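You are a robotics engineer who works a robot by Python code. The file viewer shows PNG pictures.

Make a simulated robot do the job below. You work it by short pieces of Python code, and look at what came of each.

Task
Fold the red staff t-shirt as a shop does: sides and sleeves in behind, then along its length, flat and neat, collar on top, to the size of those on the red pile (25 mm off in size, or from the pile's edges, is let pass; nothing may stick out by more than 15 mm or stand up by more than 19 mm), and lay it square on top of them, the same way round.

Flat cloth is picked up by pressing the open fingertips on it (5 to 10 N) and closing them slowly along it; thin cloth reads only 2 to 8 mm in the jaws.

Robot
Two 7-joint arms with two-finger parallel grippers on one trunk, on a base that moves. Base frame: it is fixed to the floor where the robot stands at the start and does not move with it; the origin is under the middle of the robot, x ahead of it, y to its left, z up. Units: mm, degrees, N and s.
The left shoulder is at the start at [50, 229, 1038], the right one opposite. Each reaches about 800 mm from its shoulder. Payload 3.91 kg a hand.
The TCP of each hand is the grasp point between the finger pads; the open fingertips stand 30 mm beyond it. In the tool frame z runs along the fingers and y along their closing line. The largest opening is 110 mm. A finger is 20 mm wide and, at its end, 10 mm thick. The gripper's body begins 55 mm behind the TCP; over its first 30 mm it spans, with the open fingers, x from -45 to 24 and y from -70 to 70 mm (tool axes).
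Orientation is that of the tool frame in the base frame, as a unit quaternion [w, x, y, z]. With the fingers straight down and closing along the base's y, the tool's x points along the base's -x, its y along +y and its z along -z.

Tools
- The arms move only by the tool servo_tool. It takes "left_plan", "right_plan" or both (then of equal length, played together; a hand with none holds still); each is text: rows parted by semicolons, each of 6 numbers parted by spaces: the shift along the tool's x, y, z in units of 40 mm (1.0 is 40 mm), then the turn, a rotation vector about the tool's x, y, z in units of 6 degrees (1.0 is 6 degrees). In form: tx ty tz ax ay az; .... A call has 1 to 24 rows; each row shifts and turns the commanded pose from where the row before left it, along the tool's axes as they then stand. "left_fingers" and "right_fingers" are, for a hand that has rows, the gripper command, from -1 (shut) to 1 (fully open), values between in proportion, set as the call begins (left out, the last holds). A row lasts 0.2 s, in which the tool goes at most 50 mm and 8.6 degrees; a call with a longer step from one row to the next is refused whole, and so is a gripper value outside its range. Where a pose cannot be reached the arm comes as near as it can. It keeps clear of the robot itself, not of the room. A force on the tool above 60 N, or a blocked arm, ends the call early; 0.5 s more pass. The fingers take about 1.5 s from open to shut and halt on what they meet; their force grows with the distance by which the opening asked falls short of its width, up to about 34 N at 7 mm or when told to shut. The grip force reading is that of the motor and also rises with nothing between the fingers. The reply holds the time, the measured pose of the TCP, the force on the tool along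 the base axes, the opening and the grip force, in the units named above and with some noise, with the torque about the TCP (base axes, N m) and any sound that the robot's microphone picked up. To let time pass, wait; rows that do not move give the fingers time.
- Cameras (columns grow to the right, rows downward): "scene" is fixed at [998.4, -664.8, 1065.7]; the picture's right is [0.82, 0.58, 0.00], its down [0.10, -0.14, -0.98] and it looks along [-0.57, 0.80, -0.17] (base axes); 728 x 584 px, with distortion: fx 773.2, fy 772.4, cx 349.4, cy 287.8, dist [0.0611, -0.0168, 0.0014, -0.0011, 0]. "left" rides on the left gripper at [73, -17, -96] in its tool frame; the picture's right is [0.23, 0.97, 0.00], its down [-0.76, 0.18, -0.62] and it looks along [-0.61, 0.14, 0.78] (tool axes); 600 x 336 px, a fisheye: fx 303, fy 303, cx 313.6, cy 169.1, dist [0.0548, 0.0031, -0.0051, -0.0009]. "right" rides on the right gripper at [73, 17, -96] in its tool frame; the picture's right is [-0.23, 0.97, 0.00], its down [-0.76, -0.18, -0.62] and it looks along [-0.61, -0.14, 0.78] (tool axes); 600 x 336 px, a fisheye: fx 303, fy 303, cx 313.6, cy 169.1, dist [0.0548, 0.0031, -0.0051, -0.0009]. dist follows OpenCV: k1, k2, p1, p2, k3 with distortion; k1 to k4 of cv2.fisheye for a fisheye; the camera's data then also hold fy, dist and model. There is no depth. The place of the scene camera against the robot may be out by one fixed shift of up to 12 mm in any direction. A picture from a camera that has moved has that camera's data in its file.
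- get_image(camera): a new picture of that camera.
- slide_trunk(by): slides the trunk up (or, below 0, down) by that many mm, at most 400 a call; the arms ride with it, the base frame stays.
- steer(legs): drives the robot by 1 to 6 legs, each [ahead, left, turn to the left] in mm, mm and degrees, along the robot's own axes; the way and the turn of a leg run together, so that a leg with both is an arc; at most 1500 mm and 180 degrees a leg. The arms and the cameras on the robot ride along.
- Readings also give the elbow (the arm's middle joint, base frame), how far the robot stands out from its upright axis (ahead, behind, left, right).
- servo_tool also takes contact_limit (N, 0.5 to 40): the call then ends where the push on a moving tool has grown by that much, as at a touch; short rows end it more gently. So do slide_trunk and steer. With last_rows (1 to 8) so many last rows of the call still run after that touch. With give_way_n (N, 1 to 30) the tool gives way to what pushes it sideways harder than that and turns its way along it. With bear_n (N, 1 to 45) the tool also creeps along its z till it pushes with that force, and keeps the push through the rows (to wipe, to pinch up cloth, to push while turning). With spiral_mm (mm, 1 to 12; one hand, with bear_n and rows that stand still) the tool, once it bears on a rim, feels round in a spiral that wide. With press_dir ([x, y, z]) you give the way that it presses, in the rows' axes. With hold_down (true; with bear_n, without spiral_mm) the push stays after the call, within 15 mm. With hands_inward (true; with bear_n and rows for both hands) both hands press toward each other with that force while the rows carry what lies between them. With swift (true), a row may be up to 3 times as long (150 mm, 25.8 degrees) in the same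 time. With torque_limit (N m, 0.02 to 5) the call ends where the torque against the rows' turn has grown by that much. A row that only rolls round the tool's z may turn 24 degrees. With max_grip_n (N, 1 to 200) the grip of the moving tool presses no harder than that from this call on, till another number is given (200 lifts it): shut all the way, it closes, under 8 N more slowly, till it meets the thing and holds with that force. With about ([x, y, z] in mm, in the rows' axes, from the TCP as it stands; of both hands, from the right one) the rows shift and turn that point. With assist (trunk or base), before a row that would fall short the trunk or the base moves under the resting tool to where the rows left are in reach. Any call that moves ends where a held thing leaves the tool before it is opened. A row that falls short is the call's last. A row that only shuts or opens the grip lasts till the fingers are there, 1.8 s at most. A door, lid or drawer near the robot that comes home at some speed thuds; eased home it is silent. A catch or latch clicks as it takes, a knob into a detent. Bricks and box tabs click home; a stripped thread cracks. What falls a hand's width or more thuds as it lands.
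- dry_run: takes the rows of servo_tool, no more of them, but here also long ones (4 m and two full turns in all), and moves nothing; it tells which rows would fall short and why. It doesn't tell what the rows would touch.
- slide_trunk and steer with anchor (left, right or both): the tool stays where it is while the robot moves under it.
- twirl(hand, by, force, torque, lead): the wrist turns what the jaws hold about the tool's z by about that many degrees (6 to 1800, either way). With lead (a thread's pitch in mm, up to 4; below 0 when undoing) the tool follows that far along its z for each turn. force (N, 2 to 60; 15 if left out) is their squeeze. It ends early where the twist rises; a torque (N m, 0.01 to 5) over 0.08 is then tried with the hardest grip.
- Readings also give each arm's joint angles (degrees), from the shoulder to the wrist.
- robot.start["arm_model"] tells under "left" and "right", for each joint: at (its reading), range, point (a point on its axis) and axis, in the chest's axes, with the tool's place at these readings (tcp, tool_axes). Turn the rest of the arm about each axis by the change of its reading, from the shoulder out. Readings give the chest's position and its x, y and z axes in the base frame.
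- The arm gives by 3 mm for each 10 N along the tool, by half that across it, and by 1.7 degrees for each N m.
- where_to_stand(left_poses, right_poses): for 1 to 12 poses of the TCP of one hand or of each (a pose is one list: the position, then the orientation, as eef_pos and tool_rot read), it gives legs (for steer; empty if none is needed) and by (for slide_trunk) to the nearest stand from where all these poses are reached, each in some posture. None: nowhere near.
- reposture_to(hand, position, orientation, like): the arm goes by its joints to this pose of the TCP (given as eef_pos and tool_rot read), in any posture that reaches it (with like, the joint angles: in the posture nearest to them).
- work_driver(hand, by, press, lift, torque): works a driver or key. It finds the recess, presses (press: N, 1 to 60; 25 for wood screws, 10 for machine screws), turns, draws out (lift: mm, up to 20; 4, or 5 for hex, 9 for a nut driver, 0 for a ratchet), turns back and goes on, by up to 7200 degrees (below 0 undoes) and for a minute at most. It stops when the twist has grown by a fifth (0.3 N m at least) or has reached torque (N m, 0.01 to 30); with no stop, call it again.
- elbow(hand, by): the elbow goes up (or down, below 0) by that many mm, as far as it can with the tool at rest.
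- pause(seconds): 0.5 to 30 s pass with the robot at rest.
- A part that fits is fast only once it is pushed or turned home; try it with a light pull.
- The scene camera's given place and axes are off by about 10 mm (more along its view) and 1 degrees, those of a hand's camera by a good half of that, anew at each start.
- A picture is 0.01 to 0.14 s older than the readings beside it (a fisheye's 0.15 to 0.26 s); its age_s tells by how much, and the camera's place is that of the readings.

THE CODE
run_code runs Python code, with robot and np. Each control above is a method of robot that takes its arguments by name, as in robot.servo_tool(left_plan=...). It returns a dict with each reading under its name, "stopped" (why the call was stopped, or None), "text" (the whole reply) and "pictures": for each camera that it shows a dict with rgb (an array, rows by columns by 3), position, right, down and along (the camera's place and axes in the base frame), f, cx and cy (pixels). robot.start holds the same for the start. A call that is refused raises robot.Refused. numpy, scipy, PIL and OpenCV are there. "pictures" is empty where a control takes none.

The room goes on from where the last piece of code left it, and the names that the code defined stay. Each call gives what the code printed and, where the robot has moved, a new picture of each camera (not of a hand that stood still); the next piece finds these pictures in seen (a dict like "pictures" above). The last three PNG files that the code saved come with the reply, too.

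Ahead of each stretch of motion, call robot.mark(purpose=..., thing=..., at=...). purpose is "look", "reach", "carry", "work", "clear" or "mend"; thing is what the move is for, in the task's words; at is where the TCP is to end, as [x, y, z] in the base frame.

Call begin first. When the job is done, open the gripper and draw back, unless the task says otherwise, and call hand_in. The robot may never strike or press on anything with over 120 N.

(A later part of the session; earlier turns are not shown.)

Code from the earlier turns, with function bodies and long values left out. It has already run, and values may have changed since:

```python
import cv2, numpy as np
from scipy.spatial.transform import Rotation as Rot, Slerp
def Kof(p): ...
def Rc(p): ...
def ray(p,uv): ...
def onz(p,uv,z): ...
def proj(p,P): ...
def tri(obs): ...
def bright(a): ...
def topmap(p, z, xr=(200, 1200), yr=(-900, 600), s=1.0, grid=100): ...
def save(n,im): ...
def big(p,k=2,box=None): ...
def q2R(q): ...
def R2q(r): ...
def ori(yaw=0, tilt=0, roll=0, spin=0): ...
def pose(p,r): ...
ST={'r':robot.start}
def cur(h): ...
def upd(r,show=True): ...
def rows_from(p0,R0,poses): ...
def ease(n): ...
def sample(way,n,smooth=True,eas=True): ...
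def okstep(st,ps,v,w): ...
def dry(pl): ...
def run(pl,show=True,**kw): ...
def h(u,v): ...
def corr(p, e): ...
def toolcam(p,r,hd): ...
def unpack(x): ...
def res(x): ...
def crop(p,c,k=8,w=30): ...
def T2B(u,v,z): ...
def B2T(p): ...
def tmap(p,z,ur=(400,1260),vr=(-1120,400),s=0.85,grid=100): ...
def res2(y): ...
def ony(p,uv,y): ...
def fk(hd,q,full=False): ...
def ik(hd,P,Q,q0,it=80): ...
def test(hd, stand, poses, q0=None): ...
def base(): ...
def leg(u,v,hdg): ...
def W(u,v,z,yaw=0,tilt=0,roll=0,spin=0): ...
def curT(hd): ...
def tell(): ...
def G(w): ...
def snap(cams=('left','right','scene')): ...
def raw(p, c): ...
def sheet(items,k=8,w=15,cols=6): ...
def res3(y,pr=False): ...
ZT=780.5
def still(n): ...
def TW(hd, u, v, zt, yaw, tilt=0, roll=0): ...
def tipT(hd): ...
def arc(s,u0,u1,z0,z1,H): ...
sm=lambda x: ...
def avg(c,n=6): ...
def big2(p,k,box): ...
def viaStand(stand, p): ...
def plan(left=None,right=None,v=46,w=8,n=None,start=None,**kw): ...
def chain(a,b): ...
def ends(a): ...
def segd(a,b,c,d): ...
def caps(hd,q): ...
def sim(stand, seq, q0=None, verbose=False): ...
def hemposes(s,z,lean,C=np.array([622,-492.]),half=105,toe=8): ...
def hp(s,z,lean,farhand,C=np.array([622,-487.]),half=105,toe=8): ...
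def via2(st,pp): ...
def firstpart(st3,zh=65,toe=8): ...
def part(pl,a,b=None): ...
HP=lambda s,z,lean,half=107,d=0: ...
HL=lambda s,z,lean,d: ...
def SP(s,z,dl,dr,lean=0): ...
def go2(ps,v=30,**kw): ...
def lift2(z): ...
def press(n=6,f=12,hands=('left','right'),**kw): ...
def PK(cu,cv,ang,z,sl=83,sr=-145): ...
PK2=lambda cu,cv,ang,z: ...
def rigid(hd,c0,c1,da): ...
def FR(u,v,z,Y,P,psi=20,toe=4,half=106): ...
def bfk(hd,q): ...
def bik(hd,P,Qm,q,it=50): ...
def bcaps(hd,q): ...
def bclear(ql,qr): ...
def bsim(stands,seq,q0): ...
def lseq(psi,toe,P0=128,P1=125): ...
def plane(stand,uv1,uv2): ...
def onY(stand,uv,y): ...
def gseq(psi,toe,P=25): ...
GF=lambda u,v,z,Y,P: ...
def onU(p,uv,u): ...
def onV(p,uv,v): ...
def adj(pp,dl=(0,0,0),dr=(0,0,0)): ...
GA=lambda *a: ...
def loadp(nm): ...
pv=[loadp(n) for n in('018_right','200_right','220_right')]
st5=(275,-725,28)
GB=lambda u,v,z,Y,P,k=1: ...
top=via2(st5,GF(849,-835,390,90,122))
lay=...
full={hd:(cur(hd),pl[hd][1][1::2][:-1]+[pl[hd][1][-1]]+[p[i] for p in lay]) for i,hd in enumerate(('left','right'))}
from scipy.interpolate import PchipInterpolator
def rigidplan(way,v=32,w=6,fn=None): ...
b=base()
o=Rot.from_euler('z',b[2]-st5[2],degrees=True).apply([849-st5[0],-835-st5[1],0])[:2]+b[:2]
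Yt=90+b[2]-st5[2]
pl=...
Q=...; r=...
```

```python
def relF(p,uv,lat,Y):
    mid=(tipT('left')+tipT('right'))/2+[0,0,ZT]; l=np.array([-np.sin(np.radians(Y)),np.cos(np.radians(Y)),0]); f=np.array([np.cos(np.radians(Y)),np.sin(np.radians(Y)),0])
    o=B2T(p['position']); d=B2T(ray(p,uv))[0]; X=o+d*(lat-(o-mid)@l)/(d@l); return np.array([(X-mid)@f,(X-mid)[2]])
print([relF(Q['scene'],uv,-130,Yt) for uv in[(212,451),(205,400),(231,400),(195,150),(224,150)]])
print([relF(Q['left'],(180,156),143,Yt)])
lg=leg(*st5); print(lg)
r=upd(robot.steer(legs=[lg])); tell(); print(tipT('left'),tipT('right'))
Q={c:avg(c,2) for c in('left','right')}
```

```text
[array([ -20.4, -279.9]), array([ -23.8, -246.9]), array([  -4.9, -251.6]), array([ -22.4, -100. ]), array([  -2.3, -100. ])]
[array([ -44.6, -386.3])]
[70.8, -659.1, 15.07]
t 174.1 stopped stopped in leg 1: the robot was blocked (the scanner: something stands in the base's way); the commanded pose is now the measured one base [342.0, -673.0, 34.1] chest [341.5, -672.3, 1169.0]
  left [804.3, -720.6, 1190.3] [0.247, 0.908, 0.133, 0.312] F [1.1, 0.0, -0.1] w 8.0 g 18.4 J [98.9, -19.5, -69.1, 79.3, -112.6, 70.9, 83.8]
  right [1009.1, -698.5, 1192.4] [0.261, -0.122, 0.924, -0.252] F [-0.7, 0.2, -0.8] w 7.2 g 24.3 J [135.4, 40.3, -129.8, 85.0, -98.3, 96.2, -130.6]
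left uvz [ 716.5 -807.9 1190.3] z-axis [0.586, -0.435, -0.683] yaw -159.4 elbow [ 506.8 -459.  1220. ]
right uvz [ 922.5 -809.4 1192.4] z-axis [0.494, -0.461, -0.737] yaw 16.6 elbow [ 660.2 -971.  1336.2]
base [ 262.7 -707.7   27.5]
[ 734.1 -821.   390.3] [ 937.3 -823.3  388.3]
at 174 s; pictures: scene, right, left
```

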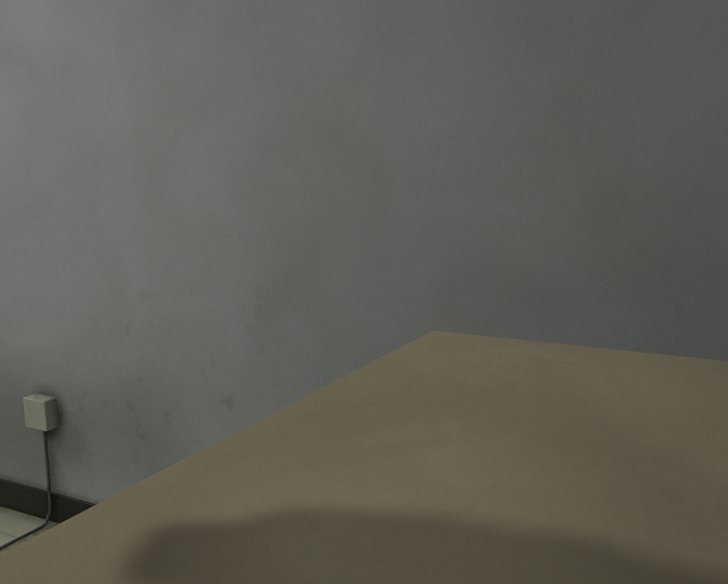

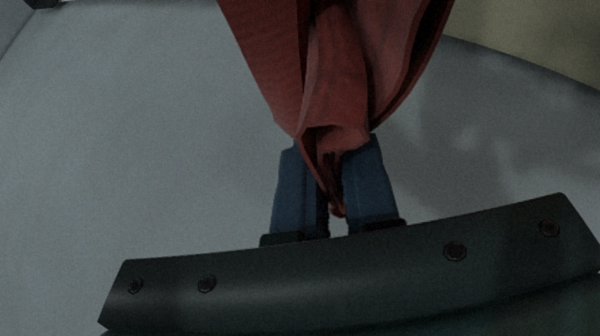

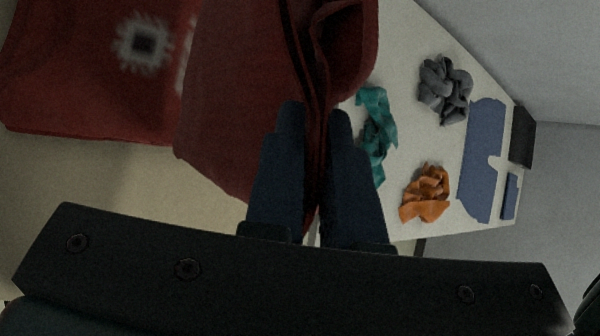

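```python
mid=(tipT('left')+tipT('right'))/2; print(mid, np.linalg.norm(tipT('left')-tipT('right')))
now=(mid[0],mid[1],mid[2],89.4,122,0)
for v in(-870,-890,-905):
  for P in(122,135,148):
    pl=rigidplan([now,(849,v,365,90,P,0),(849,v,320,90,P,0)],v=40)
    t=robot.dry_run(**{hd+'_plan':rows_from(*pl[hd][0],pl[hd][1]) for hd in pl})['text']; print(v,P,t[:260].replace('\n',' | '))
for P in(120,128,136):
    pl=rigidplan([now,(849,-760,260,90,P,0),(849,-622,68,90,P,0),(849,-580,95,90,P-8,0)],v=45)
    t=robot.dry_run(**{hd+'_plan':rows_from(*pl[hd][0],pl[hd][1]) for hd in pl})['text']; print('end',P,t[:260].replace('\n',' | '))
save('a',tmap(Q['left'],ZT+45,(560,1020),(-1000,-520),2,20))
```

```text
[ 835.7 -822.1  389.3] 203.24874784746018
-870 122 left hand would fall short: row 2 (row 2: joint 2 at its end (1 is at the shoulder); short by 26.0 mm and 0.0 degrees; no clear posture reaches the last pose from here; it does with the base -71.0 mm ahead and -71.0 to the left; it does with the tool turned by
-870 135 every row is in reach
-870 148 every row is in reach
-890 122 left hand would fall short: row 2, 3 (row 2: joint 2 at its end (1 is at the shoulder); short by 19.0 mm and 0.0 degrees; no clear posture reaches the last pose from here; it does with the base -71.0 mm ahead and -71.0 to the left; it does with the tool turned
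-890 135 left hand would fall short: row 4 (row 4: joint 2 at its end (1 is at the shoulder); short by 4.0 mm and 0.0 degrees; no clear posture reaches the last pose from here; it does with the base -71.0 mm ahead and -71.0 to the left; it does with the tool turned by 
-890 148 every row is in reach
-905 122 left hand would fall short: row 2, 3, 4 (row 2: joint 2 at its end (1 is at the shoulder); short by 17.0 mm and 0.0 degrees; no clear posture reaches the last pose from here; it does with the base -71.0 mm ahead and -71.0 to the left; it does with the tool tur
-905 135 left hand would fall short: row 3, 4 (row 3: the arm would meet the robot's body; short by 19.0 mm and 3.0 degrees; no clear posture reaches the last pose from here; it does with the base -71.0 mm ahead and -71.0 to the left; it does with the tool turned by [-
-905 148 every row is in reach
end 120 every row is in reach
end 128 every row is in reach
end 136 right hand would fall short: row 12 (row 12: the arm is stretched; short by 12.0 mm and 0.0 degrees; the last pose is in reach with the trunk moved by -50.0 mm; with assist the robot looks for a place from which the rows are in reach)
at 174 s; pictures: scene, a.png
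```

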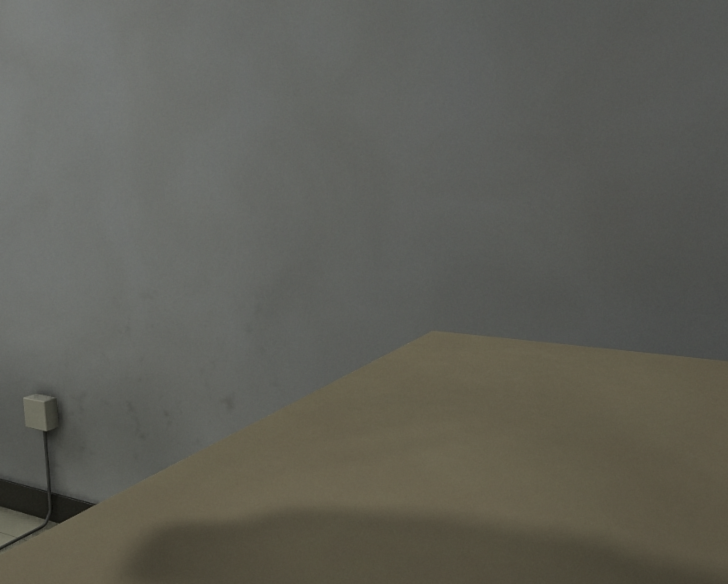

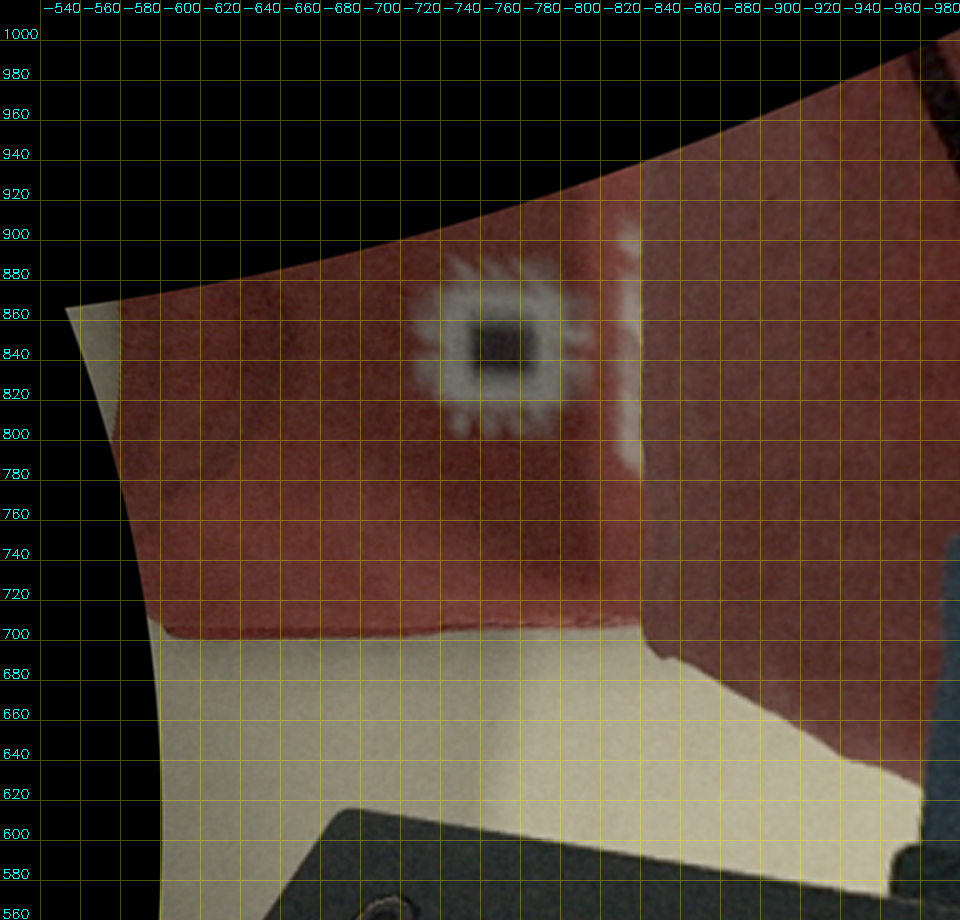

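```python
pl=rigidplan([now,(849,-872,372,90,138,0),(849,-888,338,90,145,0)],v=16,w=4); r=dry(pl)
if 'fall short' not in r['text']:
    robot.mark(purpose='carry',thing='folded red t-shirt onto the red pile',at=GF(849,-622,68,90,126)[1][0].tolist())
    r=run(pl); print(tipT('left'),tipT('right'))
    Q={c:avg(c,2) for c in('left','right')}
    save('a',tmap(Q['left'],ZT+50,(560,1020),(-1040,-560),2,20)); save('b',np.vstack([big2(Q['left'],2,(0,0,600,260)),big2(Q['right'],2,(0,0,600,260))]))
    print(B2T(Q['left']['position']),B2T(Q['right']['position']))
```

```text
every row is in reach
t 176.3 stopped None base [342.0, -673.0, 34.1] chest [341.5, -672.3, 1169.4]
  left [826.1, -778.5, 1130.7] [0.422, 0.834, 0.19, 0.3] F [0.8, -0.3, 0.2] w 7.6 g 18.8 J [85.6, -21.7, -77.3, 79.2, -126.3, 47.0, 100.1]
  right [1026.8, -754.0, 1134.9] [0.256, -0.17, 0.848, -0.432] F [-0.2, 0.4, -0.8] w 7.2 g 24.3 J [128.2, 42.6, -136.2, 90.6, -115.7, 101.9, -133.7]
[ 749.2 -887.8  337.3] [ 948.8 -887.8  338. ]
[ 733.8 -766.3 1186.1] [ 820.5 -821.4 1151.9]
at 177 s; pictures: scene, right, left, a.png, b.png
```

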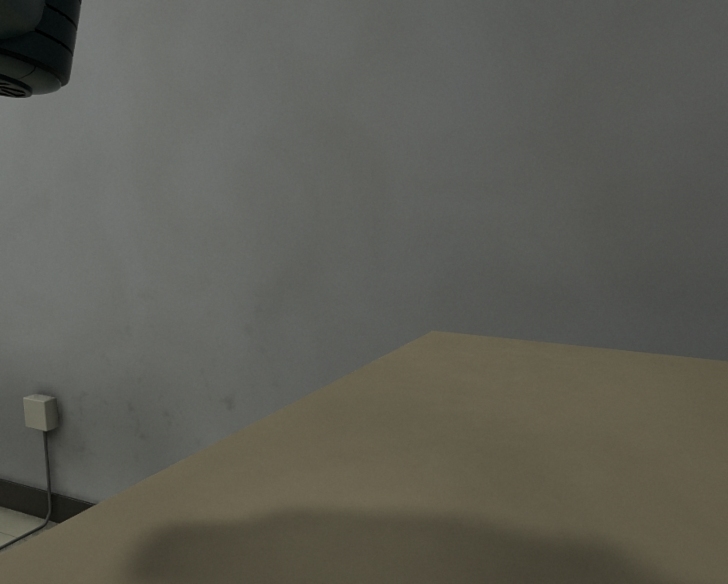

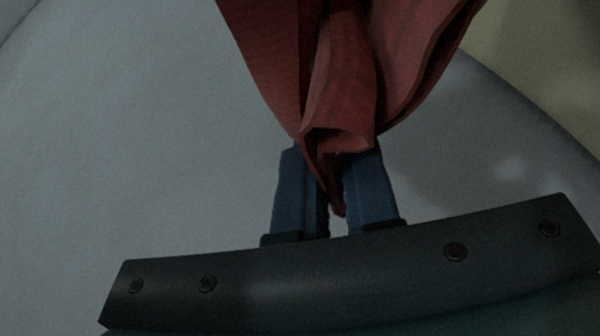

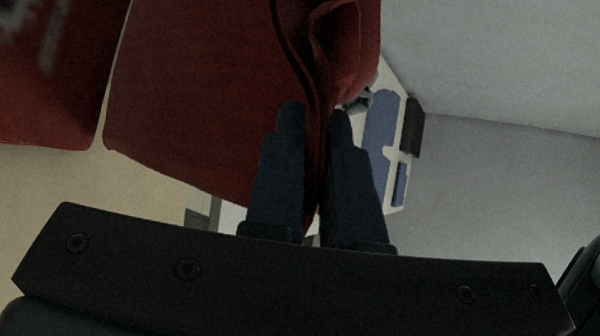

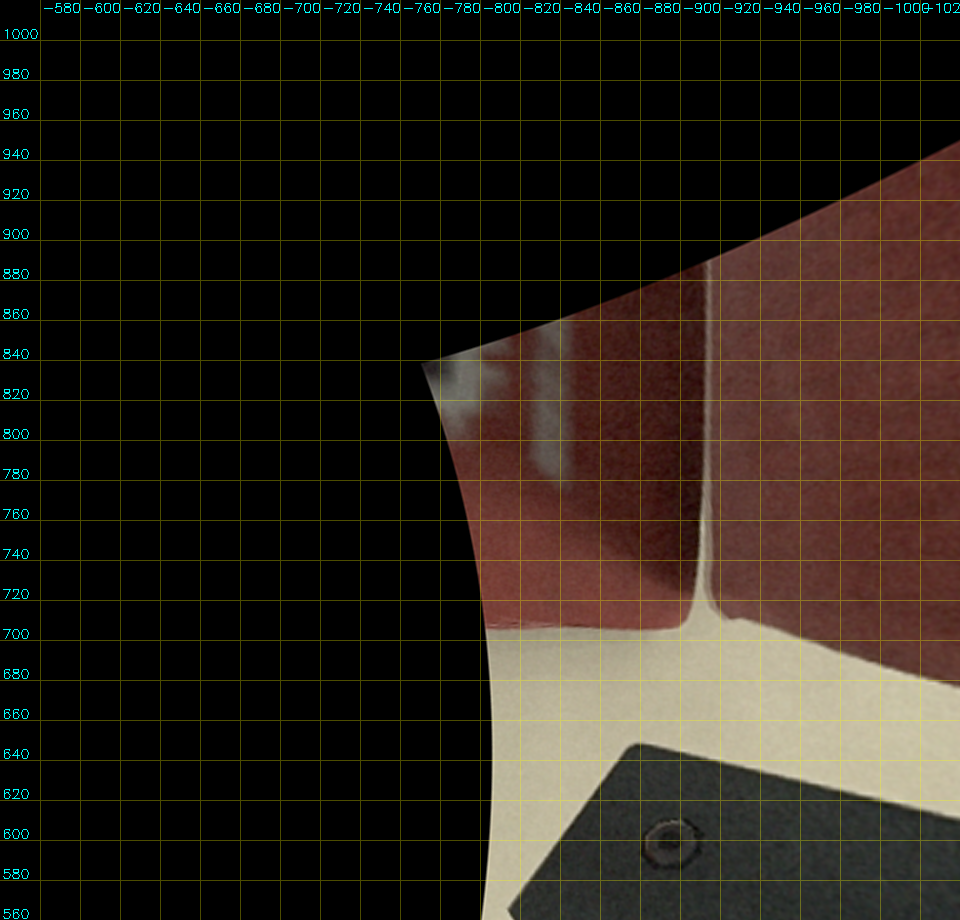

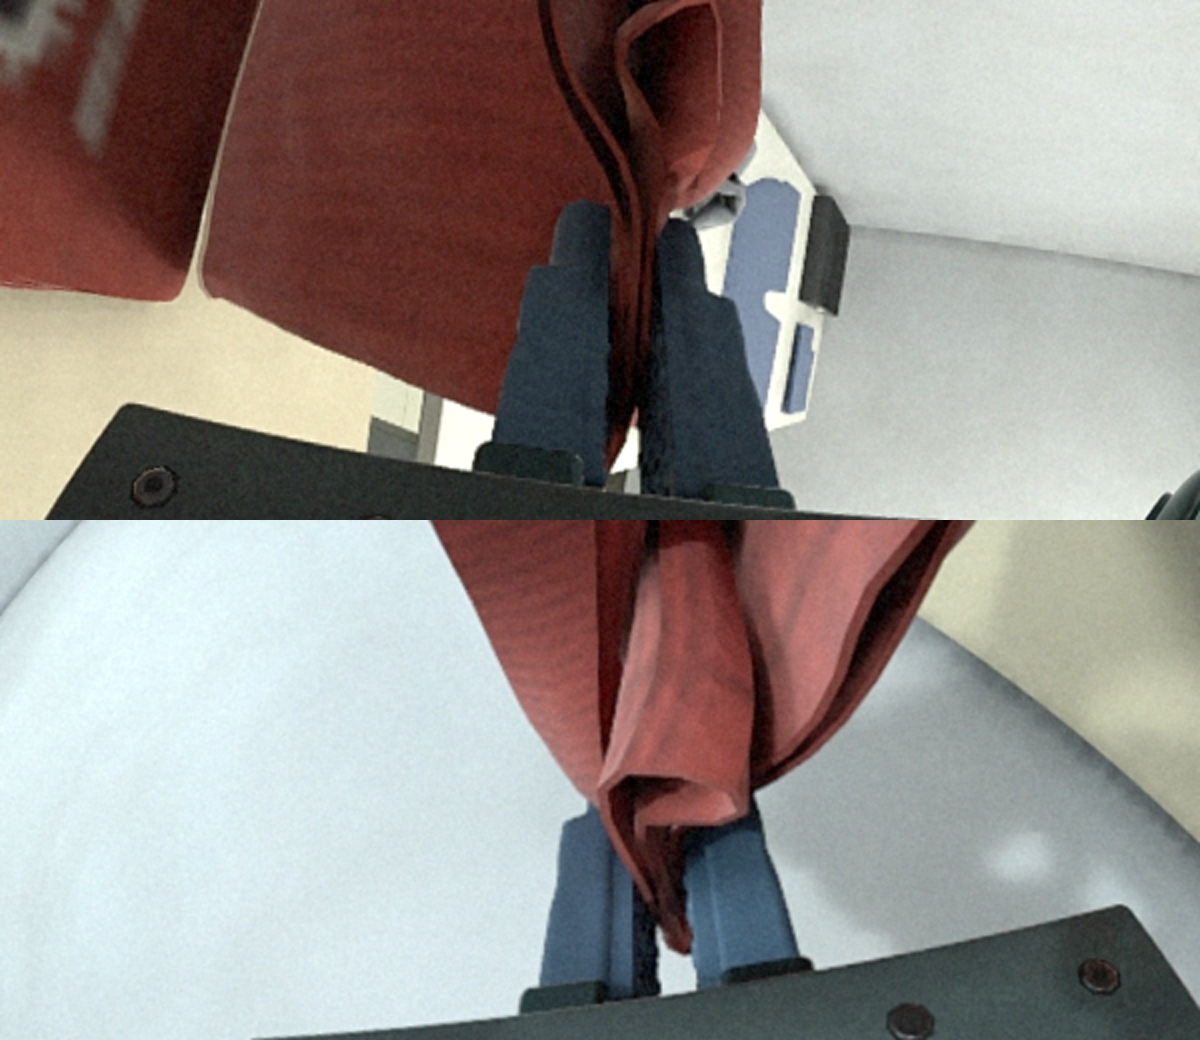

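```python
tell()
```

```text
left uvz [ 731.5 -868.  1130.7] z-axis [0.589, -0.662, -0.464] yaw -149.2 elbow [ 511.6 -469.7 1152. ]
right uvz [ 933.7 -866.6 1134.9] z-axis [0.503, -0.708, -0.496] yaw 25.6 elbow [ 677.8 -974.9 1305. ]
base [ 262.7 -707.7   27.5]
at 177 s; pictures: none, as the robot has not moved
```

```python
S0={c:avg(c,4) for c in('left','right','scene')}
save('a',big2(S0['left'],2,(0,0,600,336)));save('b',big2(S0['right'],2,(0,0,600,336)));save('c',big2(S0['scene'],1.5,(0,0,728,584)))
print(tipT('left'),tipT('right'))
for hd in('left','right'): print(hd,ST['r'][hd+'_contact_force'],[ (k,ST['r'][k]) for k in ST['r'] if k.startswith(hd) and ('open' in k or 'width' in k or 'grip' in k)], B2T(S0[hd]['position'])-[0,0,ZT])
```

```text
[ 749.2 -887.8  337.3] [ 948.8 -887.8  338. ]
left [0.8, -0.3, 0.2] [('left_width', 7.6)] [ 733.9 -766.2  405.8]
right [-0.2, 0.4, -0.8] [('right_width', 7.2)] [ 820.5 -821.4  371.4]
at 177 s; pictures: a.png, b.png, c.png
```

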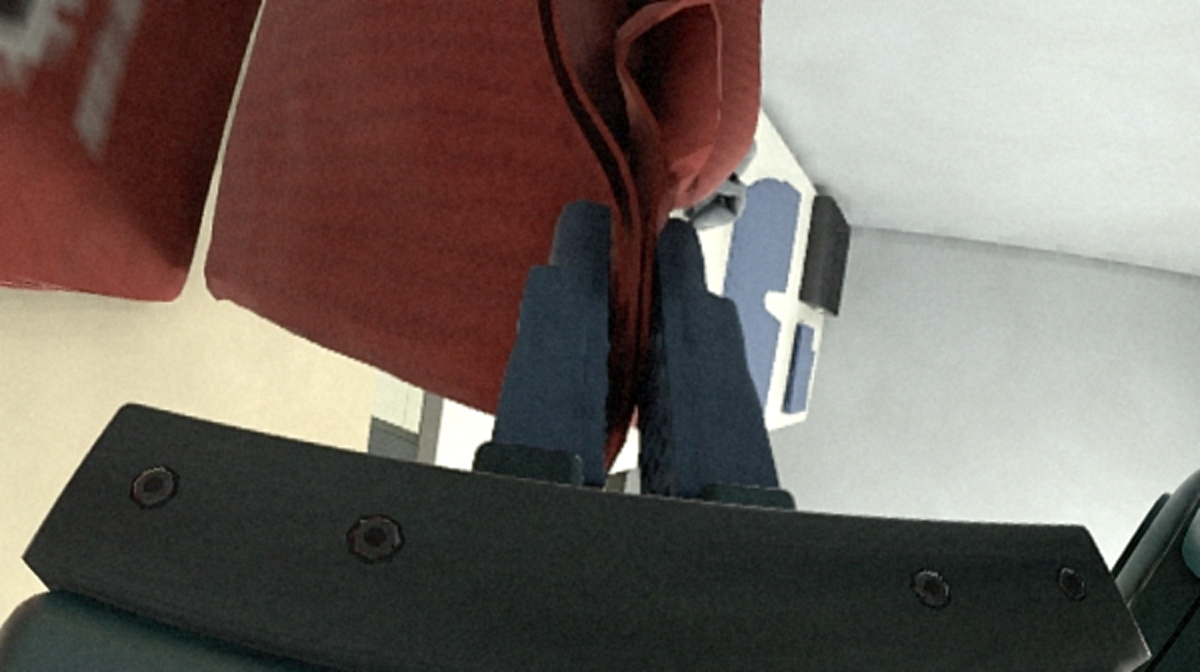

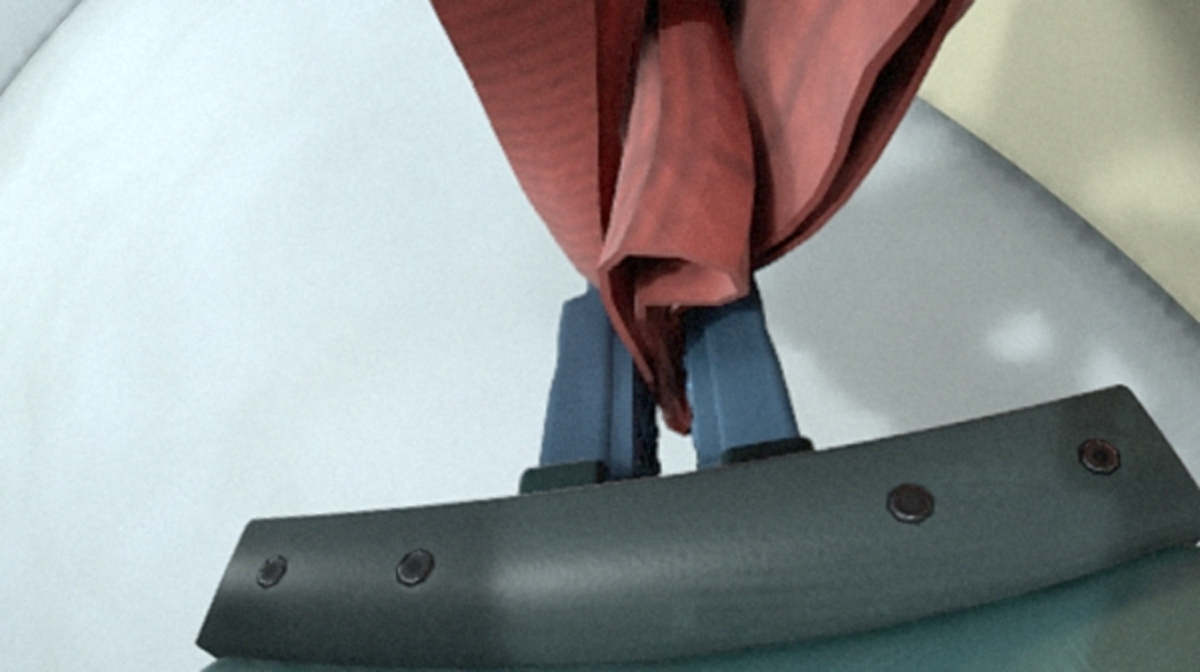

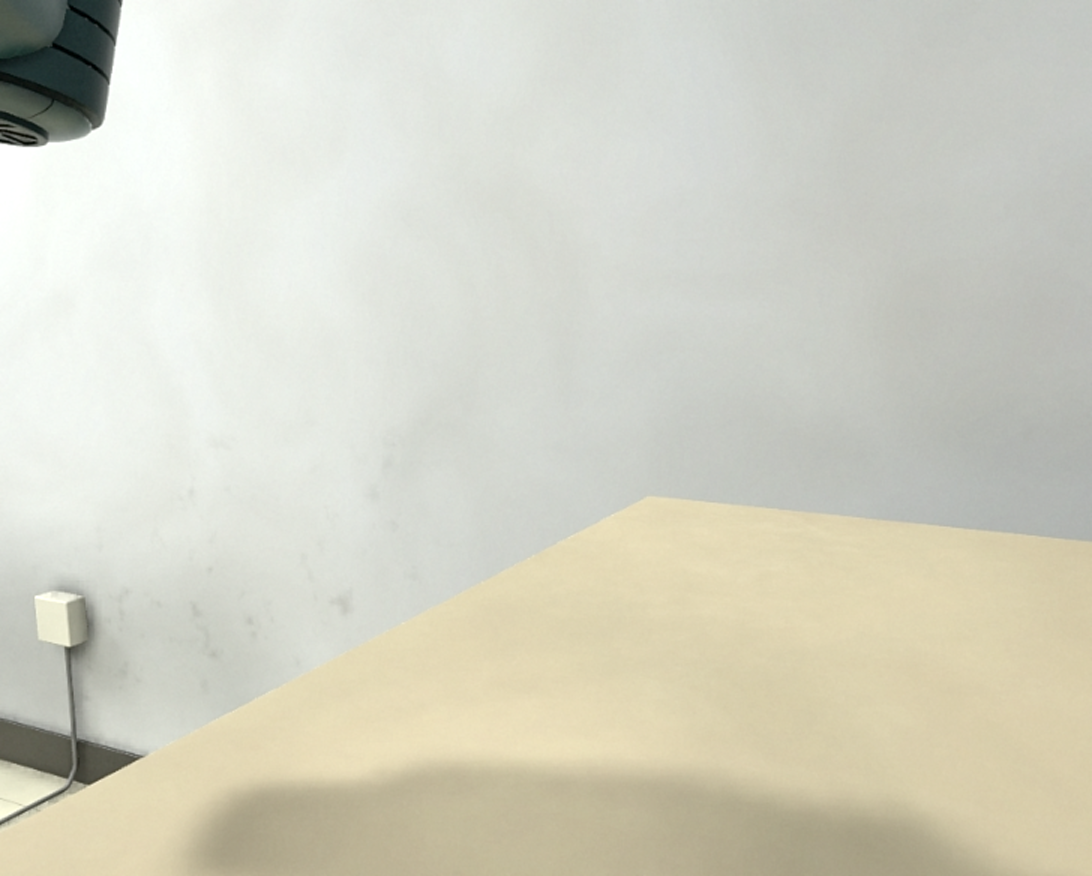

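```python
W=[(849,-888,338,90,145,0),(849,-878,318,90,144,0),(849,-840,296,90,140,0),(849,-760,250,90,133,0),(849,-670,162,90,128,0),(849,-626,80,90,127,0),(849,-622,66,90,127,0)]
pl=rigidplan(W,v=25); print(len(pl['left'][1])); r=dry(pl)
pl=rigidplan(W[:4],v=22); print(len(pl['left'][1])); r=dry(pl)
```

```text
18
every row is in reach
9
every row is in reach
at 177 s; pictures: scene
```

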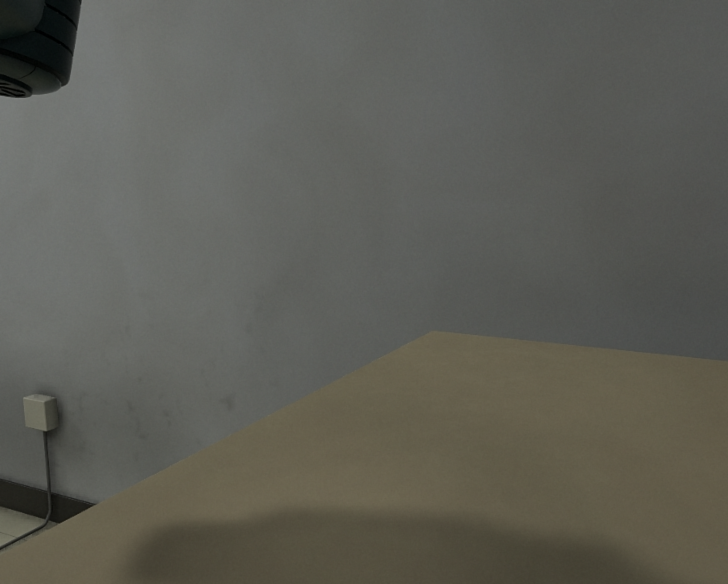

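```python
robot.mark(purpose='carry',thing='red staff t-shirt onto the red pile',at=[float(x) for x in GB(849,-622,66,90,127,0)[0][0]])
W1=[(849,-888,338,90,145,0),(849,-879,320,90,144,0),(849,-845,301,90,140,0),(849,-815,287,90,137,0)]
pl=rigidplan(W1,v=16); print(len(pl['left'][1]))
r=run(pl)
S1={c:avg(c,4) for c in('left','right')}
save('a',big2(S1['left'],2,(0,0,600,336)));save('b',big2(S1['right'],2,(0,0,600,336)))
print(tipT('left'),tipT('right'))
```

```text
8
t 179.0 stopped None base [342.0, -673.0, 34.1] chest [341.6, -672.2, 1169.4]
  left [818.1, -708.2, 1083.6] [0.365, 0.863, 0.175, 0.303] F [0.9, 0.1, 0.2] w 7.6 g 18.5 J [83.5, -10.8, -81.0, 88.2, -124.6, 49.5, 95.1]
  right [1019.6, -683.1, 1086.6] [0.257, -0.152, 0.878, -0.373] F [-0.3, 0.1, -0.8] w 7.2 g 24.5 J [118.7, 34.9, -130.2, 84.3, -110.4, 98.8, -124.9]
[ 749.2 -815.   287.6] [ 949.6 -814.5  286.9]
at 179 s; pictures: scene, right, left, a.png, b.png
```

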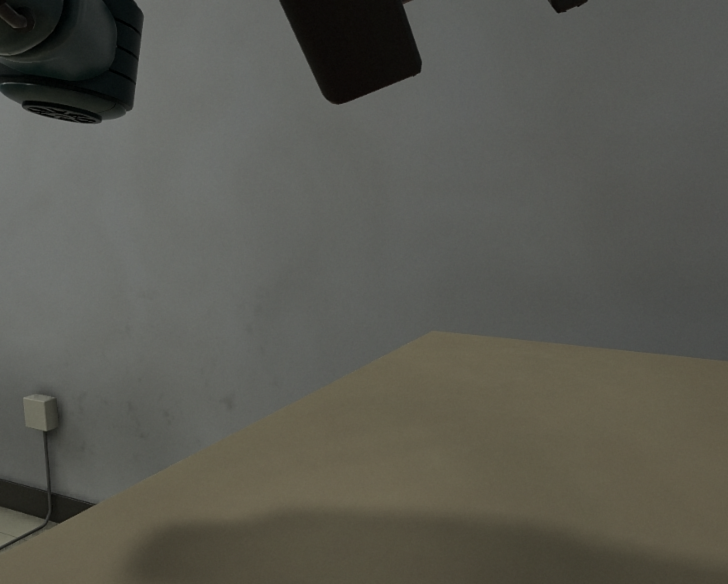

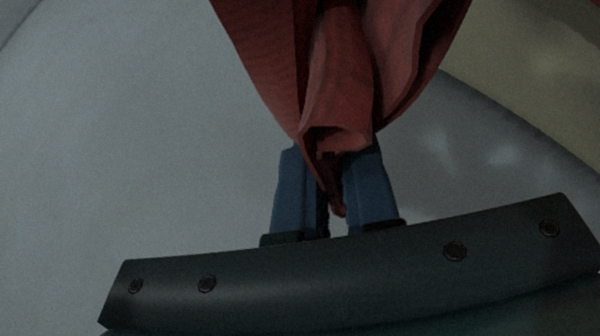

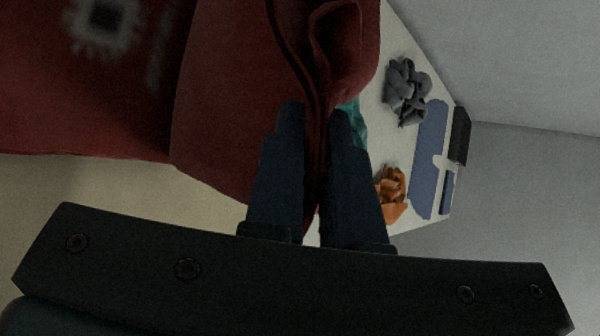

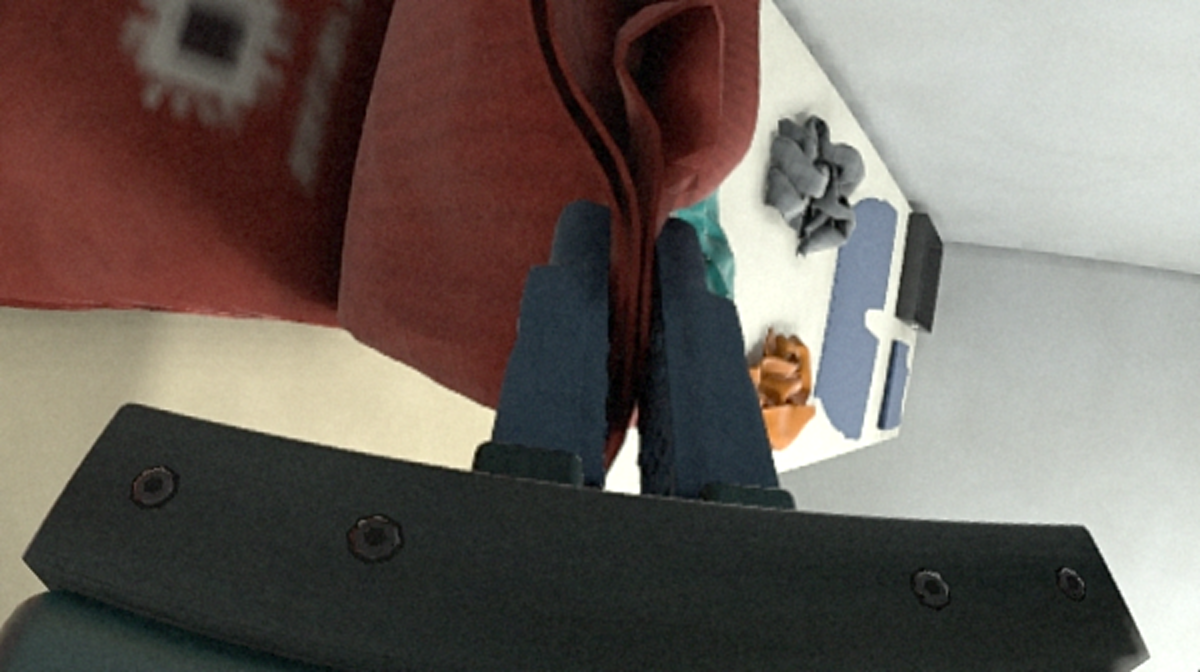

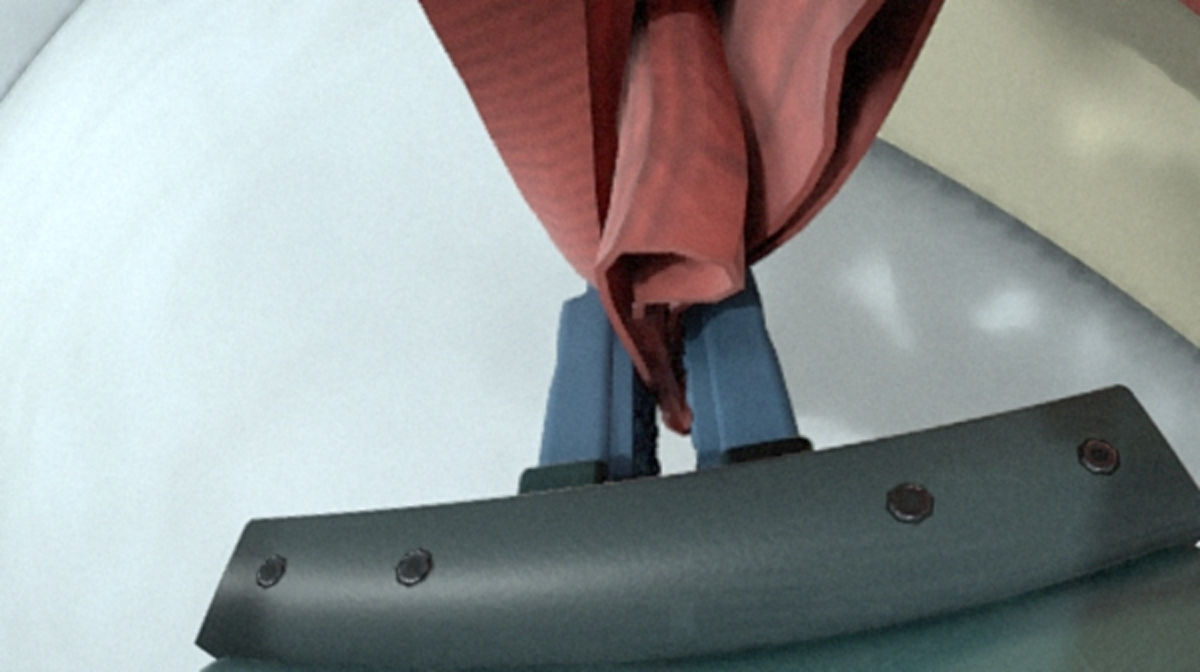

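```python
p=S1['left']
def oz(p,uv,z): return np.round(B2T(onz(p,np.array(uv,float).reshape(-1,2),ZT+z))-[0,0,ZT],1)
for z in(48,65): print(z,oz(p,np.array([(338,326),(342,250),(358,140),(392,10),(0,307),(200,318),(345,332)])/2,z))
print('S0',oz(S0['left'],np.array([(185,290),(218,150),(258,20),(206,280),(232,130),(265,10),(0,286)])/2,46))
for P_,nm in((S0['left'],'a'),(S1['left'],'b')):
    q=dict(P_); a=np.array(q['rgb'],float); q['rgb']=(np.clip(a/np.percentile(a,99.5),0,1)**0.7*255).astype('uint8')
    save(nm,np.array(tmap(q,ZT+46,(620,1020),(-1000,-600),2,50)))
save('c',big2(S1['left'],5,(100,80,280,230)))
```

```text
48 [[ 703.7 -876.3   48. ]
 [ 747.2 -871.3   48. ]
 [ 811.  -867.8   48. ]
 [ 894.1 -868.7   48. ]
 [ 697.5 -695.5   48. ]
 [ 701.1 -794.6   48. ]
 [ 700.6 -881.5   48. ]]
65 [[ 705.3 -867.2   65. ]
 [ 746.5 -862.5   65. ]
 [ 807.  -859.2   65. ]
 [ 885.6 -860.    65. ]
 [ 699.4 -696.    65. ]
 [ 702.8 -789.9   65. ]
 [ 702.4 -872.1   65. ]]
S0 [[ 712.8 -908.5   46. ]
 [ 795.5 -914.    46. ]
 [ 878.9 -917.8   46. ]
 [ 720.  -921.1   46. ]
 [ 809.2 -920.    46. ]
 [ 886.8 -920.3   46. ]
 [ 705.1 -803.1   46. ]]
at 179 s; pictures: a.png, b.png, c.png
```

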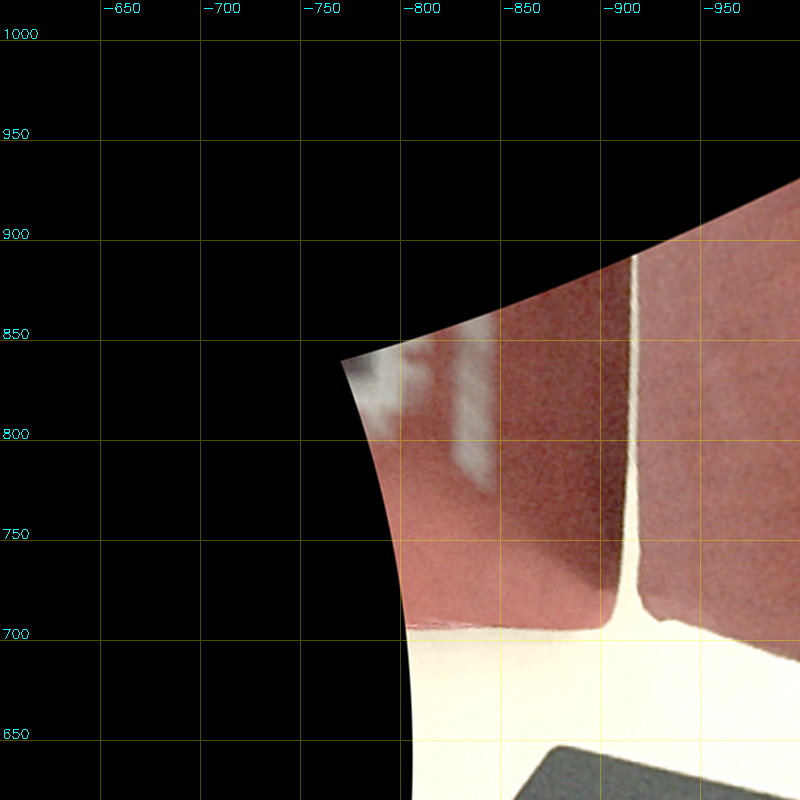

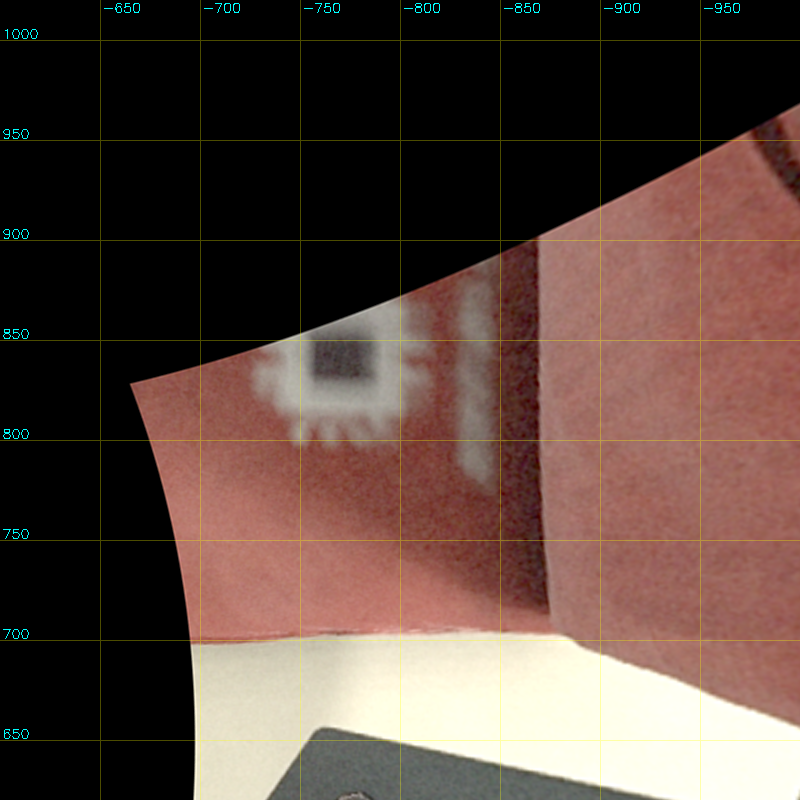

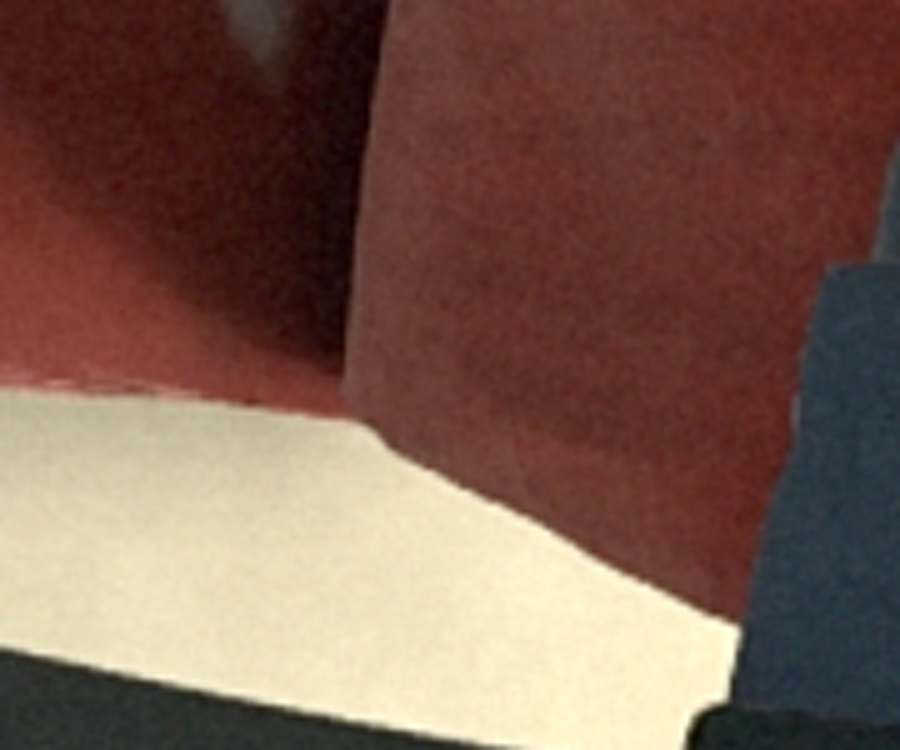

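```python
W2=[(849,-815,287,90,137,0),(849,-760,248,90,133,0),(849,-695,180,90,129,0),(849,-652,125,90,127,0)]
pl=rigidplan(W2,v=22); print(len(pl['left'][1]))
r=dry(pl); assert 'fall short' not in r['text']
r=run(pl)
S2={c:avg(c,4) for c in('left','right')}
save('a',big2(S2['left'],2,(0,0,600,336)));save('b',big2(S2['right'],2,(0,0,600,336)))
print(tipT('left'),tipT('right'))
```

```text
12
every row is in reach
t 182.3 stopped None base [342.0, -673.0, 34.1] chest [341.5, -672.3, 1169.5]
  left [799.8, -548.6, 924.1] [0.285, 0.895, 0.148, 0.31] F [0.9, -0.4, 0.7] w 7.6 g 17.8 J [74.0, 12.2, -94.2, 95.2, -128.0, 37.7, 80.9]
  right [1000.4, -525.2, 928.8] [0.263, -0.135, 0.91, -0.29] F [-0.2, -0.1, -0.4] w 7.2 g 24.8 J [93.3, 10.2, -124.0, 53.7, -108.5, 87.0, -114.9]
[ 749.3 -651.2  125.2] [ 948.7 -651.8  126. ]
at 184 s; pictures: scene, right, left, a.png, b.png
```

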